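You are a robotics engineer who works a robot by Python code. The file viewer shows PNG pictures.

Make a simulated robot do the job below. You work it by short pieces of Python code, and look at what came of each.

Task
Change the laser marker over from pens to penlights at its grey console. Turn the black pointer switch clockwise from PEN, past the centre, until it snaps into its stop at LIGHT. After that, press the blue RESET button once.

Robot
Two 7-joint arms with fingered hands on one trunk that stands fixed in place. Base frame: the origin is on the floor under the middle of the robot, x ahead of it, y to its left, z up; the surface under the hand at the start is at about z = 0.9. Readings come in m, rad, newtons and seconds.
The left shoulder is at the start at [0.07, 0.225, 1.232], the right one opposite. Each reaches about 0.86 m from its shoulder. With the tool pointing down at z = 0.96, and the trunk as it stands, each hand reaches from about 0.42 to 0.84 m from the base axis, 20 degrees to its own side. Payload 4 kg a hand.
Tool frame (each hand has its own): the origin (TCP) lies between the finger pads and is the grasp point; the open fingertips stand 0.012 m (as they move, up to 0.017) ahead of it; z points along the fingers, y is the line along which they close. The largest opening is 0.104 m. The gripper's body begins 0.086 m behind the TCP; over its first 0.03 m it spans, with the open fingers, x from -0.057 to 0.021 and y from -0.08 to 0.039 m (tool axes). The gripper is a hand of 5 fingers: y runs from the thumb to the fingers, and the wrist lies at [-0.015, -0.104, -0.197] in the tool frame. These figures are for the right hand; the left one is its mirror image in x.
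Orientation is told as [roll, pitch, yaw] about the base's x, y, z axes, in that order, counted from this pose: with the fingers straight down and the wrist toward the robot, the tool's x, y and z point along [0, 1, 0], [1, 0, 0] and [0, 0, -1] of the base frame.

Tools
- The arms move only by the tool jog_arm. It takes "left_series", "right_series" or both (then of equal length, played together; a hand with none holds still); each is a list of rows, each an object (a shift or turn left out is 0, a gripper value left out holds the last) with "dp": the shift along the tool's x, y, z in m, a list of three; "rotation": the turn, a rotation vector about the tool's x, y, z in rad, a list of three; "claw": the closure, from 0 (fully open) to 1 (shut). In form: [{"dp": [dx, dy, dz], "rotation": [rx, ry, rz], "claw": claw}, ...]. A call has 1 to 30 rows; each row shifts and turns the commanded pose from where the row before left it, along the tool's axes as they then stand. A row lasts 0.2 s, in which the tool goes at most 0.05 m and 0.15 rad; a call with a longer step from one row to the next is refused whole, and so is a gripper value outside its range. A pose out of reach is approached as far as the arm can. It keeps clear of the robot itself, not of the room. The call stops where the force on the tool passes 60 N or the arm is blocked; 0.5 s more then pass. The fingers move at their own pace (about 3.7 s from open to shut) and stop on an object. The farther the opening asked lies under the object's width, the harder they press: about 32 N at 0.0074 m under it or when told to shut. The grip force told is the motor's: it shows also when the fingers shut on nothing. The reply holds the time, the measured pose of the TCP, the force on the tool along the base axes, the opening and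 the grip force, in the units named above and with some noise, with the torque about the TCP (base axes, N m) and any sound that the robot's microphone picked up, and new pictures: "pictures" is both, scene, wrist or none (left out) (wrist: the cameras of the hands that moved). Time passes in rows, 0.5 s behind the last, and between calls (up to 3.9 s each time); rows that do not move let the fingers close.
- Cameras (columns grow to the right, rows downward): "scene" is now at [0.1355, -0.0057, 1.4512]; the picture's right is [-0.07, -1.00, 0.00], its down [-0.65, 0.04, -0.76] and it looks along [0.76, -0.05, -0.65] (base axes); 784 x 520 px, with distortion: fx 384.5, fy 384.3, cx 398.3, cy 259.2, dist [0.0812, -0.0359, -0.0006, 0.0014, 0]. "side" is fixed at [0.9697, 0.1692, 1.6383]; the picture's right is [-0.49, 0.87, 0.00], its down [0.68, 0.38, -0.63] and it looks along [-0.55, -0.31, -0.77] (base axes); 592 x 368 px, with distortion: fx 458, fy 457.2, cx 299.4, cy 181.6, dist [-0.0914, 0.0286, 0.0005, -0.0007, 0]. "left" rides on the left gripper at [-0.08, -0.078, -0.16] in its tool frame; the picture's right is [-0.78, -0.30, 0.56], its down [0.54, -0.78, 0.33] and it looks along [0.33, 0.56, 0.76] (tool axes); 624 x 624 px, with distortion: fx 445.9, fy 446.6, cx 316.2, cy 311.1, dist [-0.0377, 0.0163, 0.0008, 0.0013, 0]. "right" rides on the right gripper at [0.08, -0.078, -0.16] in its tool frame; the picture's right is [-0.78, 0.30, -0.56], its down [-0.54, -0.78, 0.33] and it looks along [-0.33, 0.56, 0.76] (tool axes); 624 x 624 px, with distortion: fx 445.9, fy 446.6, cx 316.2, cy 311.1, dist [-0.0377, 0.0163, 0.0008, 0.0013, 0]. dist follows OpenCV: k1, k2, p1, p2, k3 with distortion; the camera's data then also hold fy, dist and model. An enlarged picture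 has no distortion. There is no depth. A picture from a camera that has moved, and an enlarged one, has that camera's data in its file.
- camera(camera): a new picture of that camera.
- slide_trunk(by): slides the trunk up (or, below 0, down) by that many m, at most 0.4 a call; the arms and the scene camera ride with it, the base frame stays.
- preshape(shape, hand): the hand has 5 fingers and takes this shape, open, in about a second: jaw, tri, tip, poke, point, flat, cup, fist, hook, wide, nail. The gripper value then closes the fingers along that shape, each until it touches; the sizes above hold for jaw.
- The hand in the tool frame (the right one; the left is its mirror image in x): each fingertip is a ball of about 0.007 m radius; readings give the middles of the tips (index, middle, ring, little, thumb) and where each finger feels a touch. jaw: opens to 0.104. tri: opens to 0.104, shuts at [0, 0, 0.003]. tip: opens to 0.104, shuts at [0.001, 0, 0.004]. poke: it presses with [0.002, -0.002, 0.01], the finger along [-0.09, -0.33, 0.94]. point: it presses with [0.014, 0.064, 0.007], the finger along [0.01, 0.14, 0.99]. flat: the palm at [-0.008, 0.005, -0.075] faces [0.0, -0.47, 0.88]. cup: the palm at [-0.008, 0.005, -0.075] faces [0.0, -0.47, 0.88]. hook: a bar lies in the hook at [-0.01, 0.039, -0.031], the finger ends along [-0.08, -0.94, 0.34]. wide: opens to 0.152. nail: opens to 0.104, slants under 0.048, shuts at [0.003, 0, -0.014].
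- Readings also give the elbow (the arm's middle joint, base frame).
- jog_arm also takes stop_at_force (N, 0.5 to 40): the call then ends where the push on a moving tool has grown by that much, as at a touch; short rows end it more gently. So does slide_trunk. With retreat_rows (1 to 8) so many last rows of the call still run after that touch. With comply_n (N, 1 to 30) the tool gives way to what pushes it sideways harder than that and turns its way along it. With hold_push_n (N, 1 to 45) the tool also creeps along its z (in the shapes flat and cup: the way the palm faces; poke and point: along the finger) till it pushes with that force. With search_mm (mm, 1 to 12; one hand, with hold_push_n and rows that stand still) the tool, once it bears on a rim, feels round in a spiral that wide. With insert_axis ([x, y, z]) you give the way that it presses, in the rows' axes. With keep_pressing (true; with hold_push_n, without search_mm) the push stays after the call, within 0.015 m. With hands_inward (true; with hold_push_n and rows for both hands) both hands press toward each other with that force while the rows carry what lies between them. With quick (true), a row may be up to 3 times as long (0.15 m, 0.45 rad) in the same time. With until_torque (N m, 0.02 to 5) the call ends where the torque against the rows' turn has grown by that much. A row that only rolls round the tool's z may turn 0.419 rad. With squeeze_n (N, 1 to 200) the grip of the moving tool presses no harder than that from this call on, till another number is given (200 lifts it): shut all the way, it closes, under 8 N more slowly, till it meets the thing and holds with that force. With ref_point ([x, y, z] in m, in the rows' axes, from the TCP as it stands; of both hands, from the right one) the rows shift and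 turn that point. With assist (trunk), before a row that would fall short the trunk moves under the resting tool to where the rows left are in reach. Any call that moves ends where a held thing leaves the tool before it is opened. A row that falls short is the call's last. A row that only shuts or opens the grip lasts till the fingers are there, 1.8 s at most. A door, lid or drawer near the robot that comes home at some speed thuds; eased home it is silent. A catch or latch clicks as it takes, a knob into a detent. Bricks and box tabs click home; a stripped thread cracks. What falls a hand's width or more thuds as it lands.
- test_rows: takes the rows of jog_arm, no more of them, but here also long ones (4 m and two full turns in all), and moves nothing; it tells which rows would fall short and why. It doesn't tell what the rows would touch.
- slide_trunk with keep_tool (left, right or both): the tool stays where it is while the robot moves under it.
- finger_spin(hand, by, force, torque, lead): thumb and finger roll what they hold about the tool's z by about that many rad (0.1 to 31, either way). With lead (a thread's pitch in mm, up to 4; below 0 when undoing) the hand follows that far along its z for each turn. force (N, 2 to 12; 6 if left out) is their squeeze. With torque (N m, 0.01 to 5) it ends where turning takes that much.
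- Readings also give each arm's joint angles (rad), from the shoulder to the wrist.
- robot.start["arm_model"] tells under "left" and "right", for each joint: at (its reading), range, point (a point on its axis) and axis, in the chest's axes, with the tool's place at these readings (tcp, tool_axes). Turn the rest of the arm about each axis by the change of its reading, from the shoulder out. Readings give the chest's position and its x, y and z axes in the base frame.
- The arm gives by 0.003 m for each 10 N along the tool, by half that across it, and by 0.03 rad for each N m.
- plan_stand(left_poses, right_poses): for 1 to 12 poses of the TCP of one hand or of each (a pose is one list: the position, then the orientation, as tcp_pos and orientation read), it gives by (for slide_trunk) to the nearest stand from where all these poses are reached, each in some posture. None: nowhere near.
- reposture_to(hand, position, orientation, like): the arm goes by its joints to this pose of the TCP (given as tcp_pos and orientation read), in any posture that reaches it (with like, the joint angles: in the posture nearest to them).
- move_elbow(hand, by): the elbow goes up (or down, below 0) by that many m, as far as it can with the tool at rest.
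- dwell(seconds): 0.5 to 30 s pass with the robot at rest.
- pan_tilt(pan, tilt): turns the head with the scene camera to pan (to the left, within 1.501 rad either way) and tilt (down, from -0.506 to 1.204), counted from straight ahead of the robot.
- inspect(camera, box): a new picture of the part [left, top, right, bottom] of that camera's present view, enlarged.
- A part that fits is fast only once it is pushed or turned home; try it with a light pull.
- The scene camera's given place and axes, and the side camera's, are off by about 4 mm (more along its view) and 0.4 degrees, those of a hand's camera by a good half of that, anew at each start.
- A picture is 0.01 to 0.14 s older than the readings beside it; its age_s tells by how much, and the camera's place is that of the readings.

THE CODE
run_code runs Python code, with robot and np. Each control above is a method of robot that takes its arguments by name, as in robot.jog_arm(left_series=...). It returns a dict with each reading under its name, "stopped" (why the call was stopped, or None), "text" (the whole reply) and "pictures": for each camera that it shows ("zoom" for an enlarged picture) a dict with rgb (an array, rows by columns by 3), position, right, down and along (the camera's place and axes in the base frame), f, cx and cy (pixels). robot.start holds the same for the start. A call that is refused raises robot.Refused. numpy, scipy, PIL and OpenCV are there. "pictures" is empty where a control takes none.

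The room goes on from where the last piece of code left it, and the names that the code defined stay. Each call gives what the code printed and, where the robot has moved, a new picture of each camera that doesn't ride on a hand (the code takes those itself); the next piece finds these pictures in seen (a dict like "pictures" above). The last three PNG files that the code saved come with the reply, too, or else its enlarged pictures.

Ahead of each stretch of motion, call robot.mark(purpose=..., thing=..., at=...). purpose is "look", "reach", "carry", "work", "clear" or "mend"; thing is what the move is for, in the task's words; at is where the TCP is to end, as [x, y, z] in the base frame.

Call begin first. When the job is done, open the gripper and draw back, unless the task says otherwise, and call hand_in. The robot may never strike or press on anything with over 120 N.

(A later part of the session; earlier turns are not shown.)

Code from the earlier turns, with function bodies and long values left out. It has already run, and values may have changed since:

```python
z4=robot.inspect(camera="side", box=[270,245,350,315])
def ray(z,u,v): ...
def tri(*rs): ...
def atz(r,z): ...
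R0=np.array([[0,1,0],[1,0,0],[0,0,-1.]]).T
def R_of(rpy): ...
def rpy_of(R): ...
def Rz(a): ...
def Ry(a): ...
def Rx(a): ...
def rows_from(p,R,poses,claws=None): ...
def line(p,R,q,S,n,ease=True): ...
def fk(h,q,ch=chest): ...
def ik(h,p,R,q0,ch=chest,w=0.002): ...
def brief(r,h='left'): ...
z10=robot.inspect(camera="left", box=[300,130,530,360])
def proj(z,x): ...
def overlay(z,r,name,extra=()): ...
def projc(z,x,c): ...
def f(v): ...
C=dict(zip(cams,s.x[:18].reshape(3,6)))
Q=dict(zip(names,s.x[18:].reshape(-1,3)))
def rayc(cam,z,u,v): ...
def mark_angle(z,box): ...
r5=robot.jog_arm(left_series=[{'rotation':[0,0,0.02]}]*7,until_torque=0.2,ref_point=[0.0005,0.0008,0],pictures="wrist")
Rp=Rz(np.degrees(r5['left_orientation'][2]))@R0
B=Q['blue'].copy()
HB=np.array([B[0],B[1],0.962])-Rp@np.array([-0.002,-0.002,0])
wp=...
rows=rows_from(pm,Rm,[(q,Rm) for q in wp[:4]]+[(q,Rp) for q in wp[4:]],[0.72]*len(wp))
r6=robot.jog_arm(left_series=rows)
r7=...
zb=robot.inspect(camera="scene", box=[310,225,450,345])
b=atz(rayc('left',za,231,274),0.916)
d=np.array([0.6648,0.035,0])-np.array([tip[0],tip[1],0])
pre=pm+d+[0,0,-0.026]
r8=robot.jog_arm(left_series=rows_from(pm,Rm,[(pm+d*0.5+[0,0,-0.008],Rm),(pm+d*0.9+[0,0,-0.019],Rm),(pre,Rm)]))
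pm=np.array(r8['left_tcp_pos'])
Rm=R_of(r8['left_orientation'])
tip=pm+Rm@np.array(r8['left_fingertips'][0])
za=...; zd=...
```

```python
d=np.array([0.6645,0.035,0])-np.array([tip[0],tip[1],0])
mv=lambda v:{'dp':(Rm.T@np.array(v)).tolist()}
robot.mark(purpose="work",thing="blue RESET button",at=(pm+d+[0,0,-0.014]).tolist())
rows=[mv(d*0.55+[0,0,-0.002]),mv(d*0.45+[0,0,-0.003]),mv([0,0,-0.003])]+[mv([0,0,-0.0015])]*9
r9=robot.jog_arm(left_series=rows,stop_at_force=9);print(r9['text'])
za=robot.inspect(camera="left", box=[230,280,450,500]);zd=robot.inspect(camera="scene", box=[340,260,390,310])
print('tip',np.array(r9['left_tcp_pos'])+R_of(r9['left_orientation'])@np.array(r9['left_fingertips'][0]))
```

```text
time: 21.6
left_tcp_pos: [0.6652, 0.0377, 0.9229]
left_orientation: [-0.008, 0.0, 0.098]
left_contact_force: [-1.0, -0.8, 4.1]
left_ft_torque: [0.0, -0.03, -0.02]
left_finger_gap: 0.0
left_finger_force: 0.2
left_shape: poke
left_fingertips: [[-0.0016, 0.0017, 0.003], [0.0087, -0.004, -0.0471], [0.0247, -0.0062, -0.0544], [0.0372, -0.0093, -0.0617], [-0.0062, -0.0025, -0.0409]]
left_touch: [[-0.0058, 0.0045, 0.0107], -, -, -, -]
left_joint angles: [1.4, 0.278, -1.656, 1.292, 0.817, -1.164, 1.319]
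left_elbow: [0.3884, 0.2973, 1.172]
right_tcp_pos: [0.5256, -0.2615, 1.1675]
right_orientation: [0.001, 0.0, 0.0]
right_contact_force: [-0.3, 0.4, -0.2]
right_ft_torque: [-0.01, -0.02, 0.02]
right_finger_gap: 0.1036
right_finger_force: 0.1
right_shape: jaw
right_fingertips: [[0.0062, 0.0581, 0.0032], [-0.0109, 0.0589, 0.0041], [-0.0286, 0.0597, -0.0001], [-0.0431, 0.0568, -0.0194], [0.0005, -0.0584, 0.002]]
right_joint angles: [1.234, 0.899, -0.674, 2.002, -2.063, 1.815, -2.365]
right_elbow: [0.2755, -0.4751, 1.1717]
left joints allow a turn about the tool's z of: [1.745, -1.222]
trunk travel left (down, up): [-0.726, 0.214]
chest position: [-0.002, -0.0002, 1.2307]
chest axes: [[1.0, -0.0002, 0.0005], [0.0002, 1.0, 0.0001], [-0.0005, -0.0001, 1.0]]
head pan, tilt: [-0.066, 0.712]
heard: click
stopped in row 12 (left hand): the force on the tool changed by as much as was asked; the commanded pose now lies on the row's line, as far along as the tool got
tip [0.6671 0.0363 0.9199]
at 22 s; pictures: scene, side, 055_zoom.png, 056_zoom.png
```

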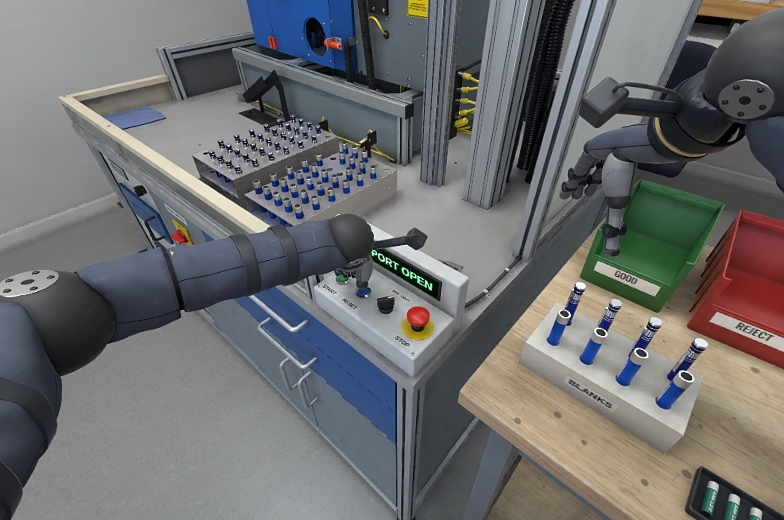

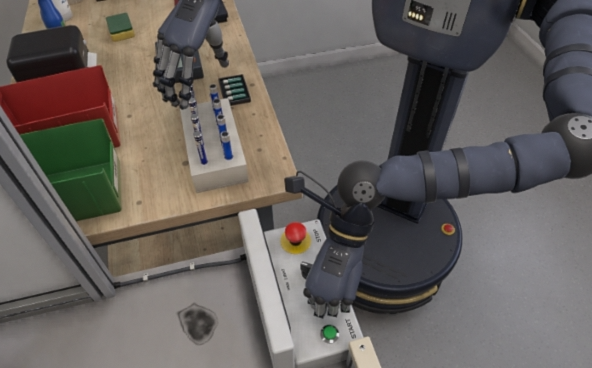

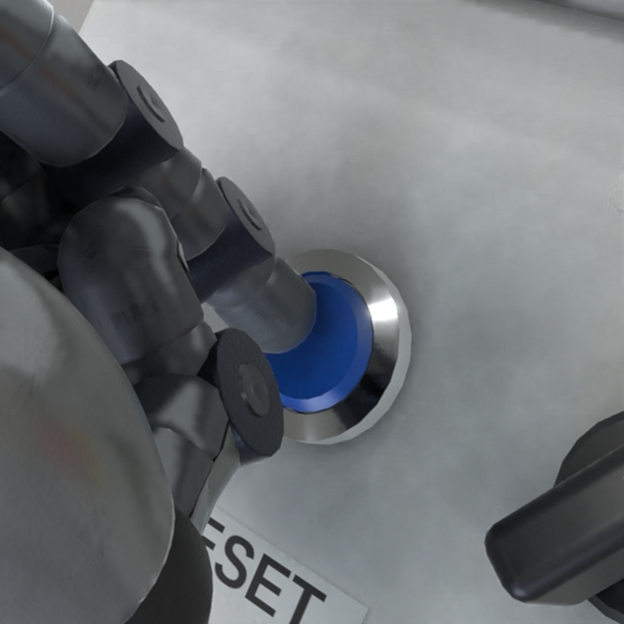

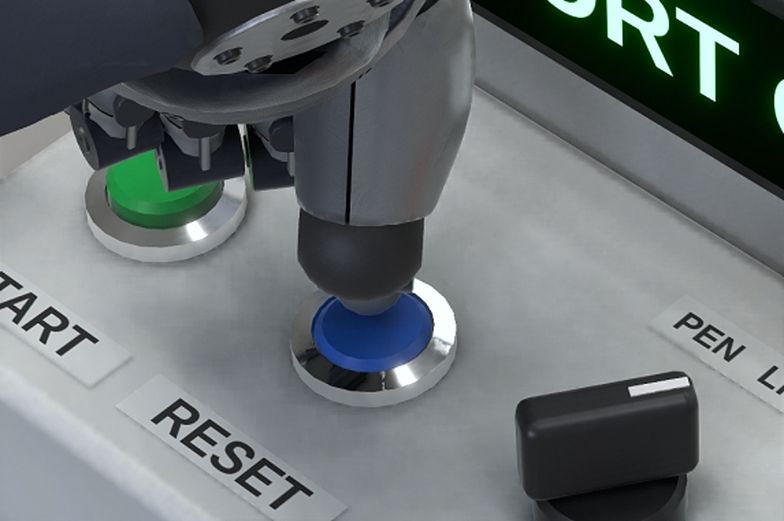

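```python
pm=np.array(r9['left_tcp_pos']);Rm=R_of(r9['left_orientation'])
offs=[[0,0,0.012],[0,0,0.038],[-0.01,0.006,0.07],[-0.028,0.022,0.102],[-0.05,0.045,0.13],[-0.07,0.068,0.152],[-0.084,0.084,0.166],[-0.09,0.09,0.172]]
robot.mark(purpose="clear",thing="blue RESET button",at=(pm+offs[-1]).tolist())
r10=robot.jog_arm(left_series=rows_from(pm,Rm,[(pm+o,Rm) for o in offs]));brief(r10);print([l for l in r10['text'].split('\n') if 'heard' in l or 'touch' in l])
r11=robot.preshape(shape="jaw",hand="left");brief(r11)
zb=robot.inspect(camera="scene", box=[310,220,470,380]);zc=robot.inspect(camera="side", box=[270,245,350,315])
```

```text
t 23.7 stopped None
  tcp_pos [0.5771, 0.1282, 1.0896]
  orientation [-0.008, 0.0, 0.098]
  contact_force [-0.6, 0.8, 0.1]
  ft_torque [0.01, 0.02, -0.02]
  finger_gap 0.0
  finger_force 0.1
  fingertips [[-0.0023, 0.0005, 0.0036], [0.0087, -0.004, -0.0471], [0.0247, -0.0062, -0.0544], [0.0372, -0.0093, -0.0617], [-0.0062, -0.0025, -0.0409]]
  joint angles [1.656, 0.672, -1.508, 1.862, 1.051, -1.475, 1.299]
[]
t 24.6 stopped None
  tcp_pos [0.5773, 0.1282, 1.0895]
  orientation [-0.008, 0.002, 0.098]
  contact_force [0.6, 0.5, -0.2]
  ft_torque [0.0, 0.0, -0.02]
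  finger_gap 0.0955
  finger_force 0.1
  fingertips [[-0.005, 0.0533, 0.0038], [0.0114, 0.0542, 0.0041], [0.0287, 0.0519, 0.0023], [0.0445, 0.0484, -0.0135], [0.0, -0.0571, 0.0026]]
  joint angles [1.656, 0.67, -1.508, 1.861, 1.052, -1.475, 1.297]
at 25 s; pictures: scene, side, 060_zoom.png, 061_zoom.png
```

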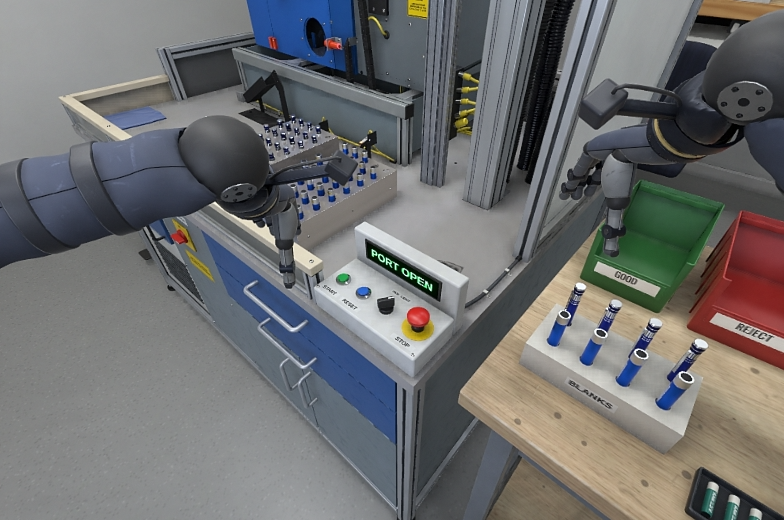

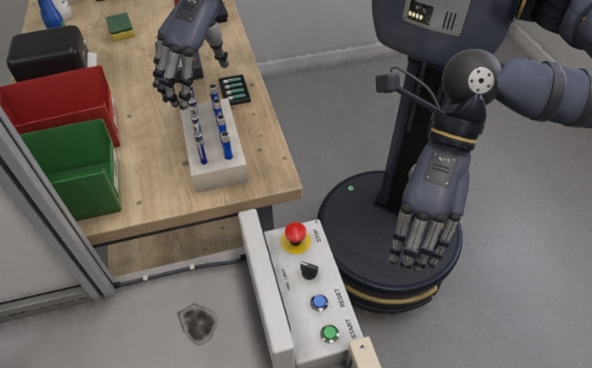

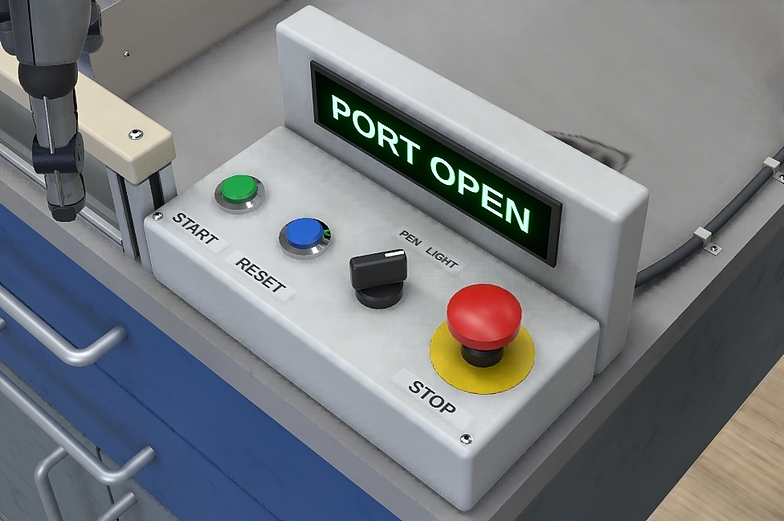

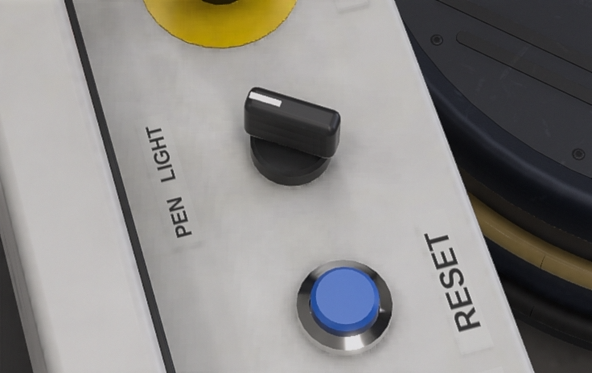

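Request:
hand_in()

```text
Handed in.
```

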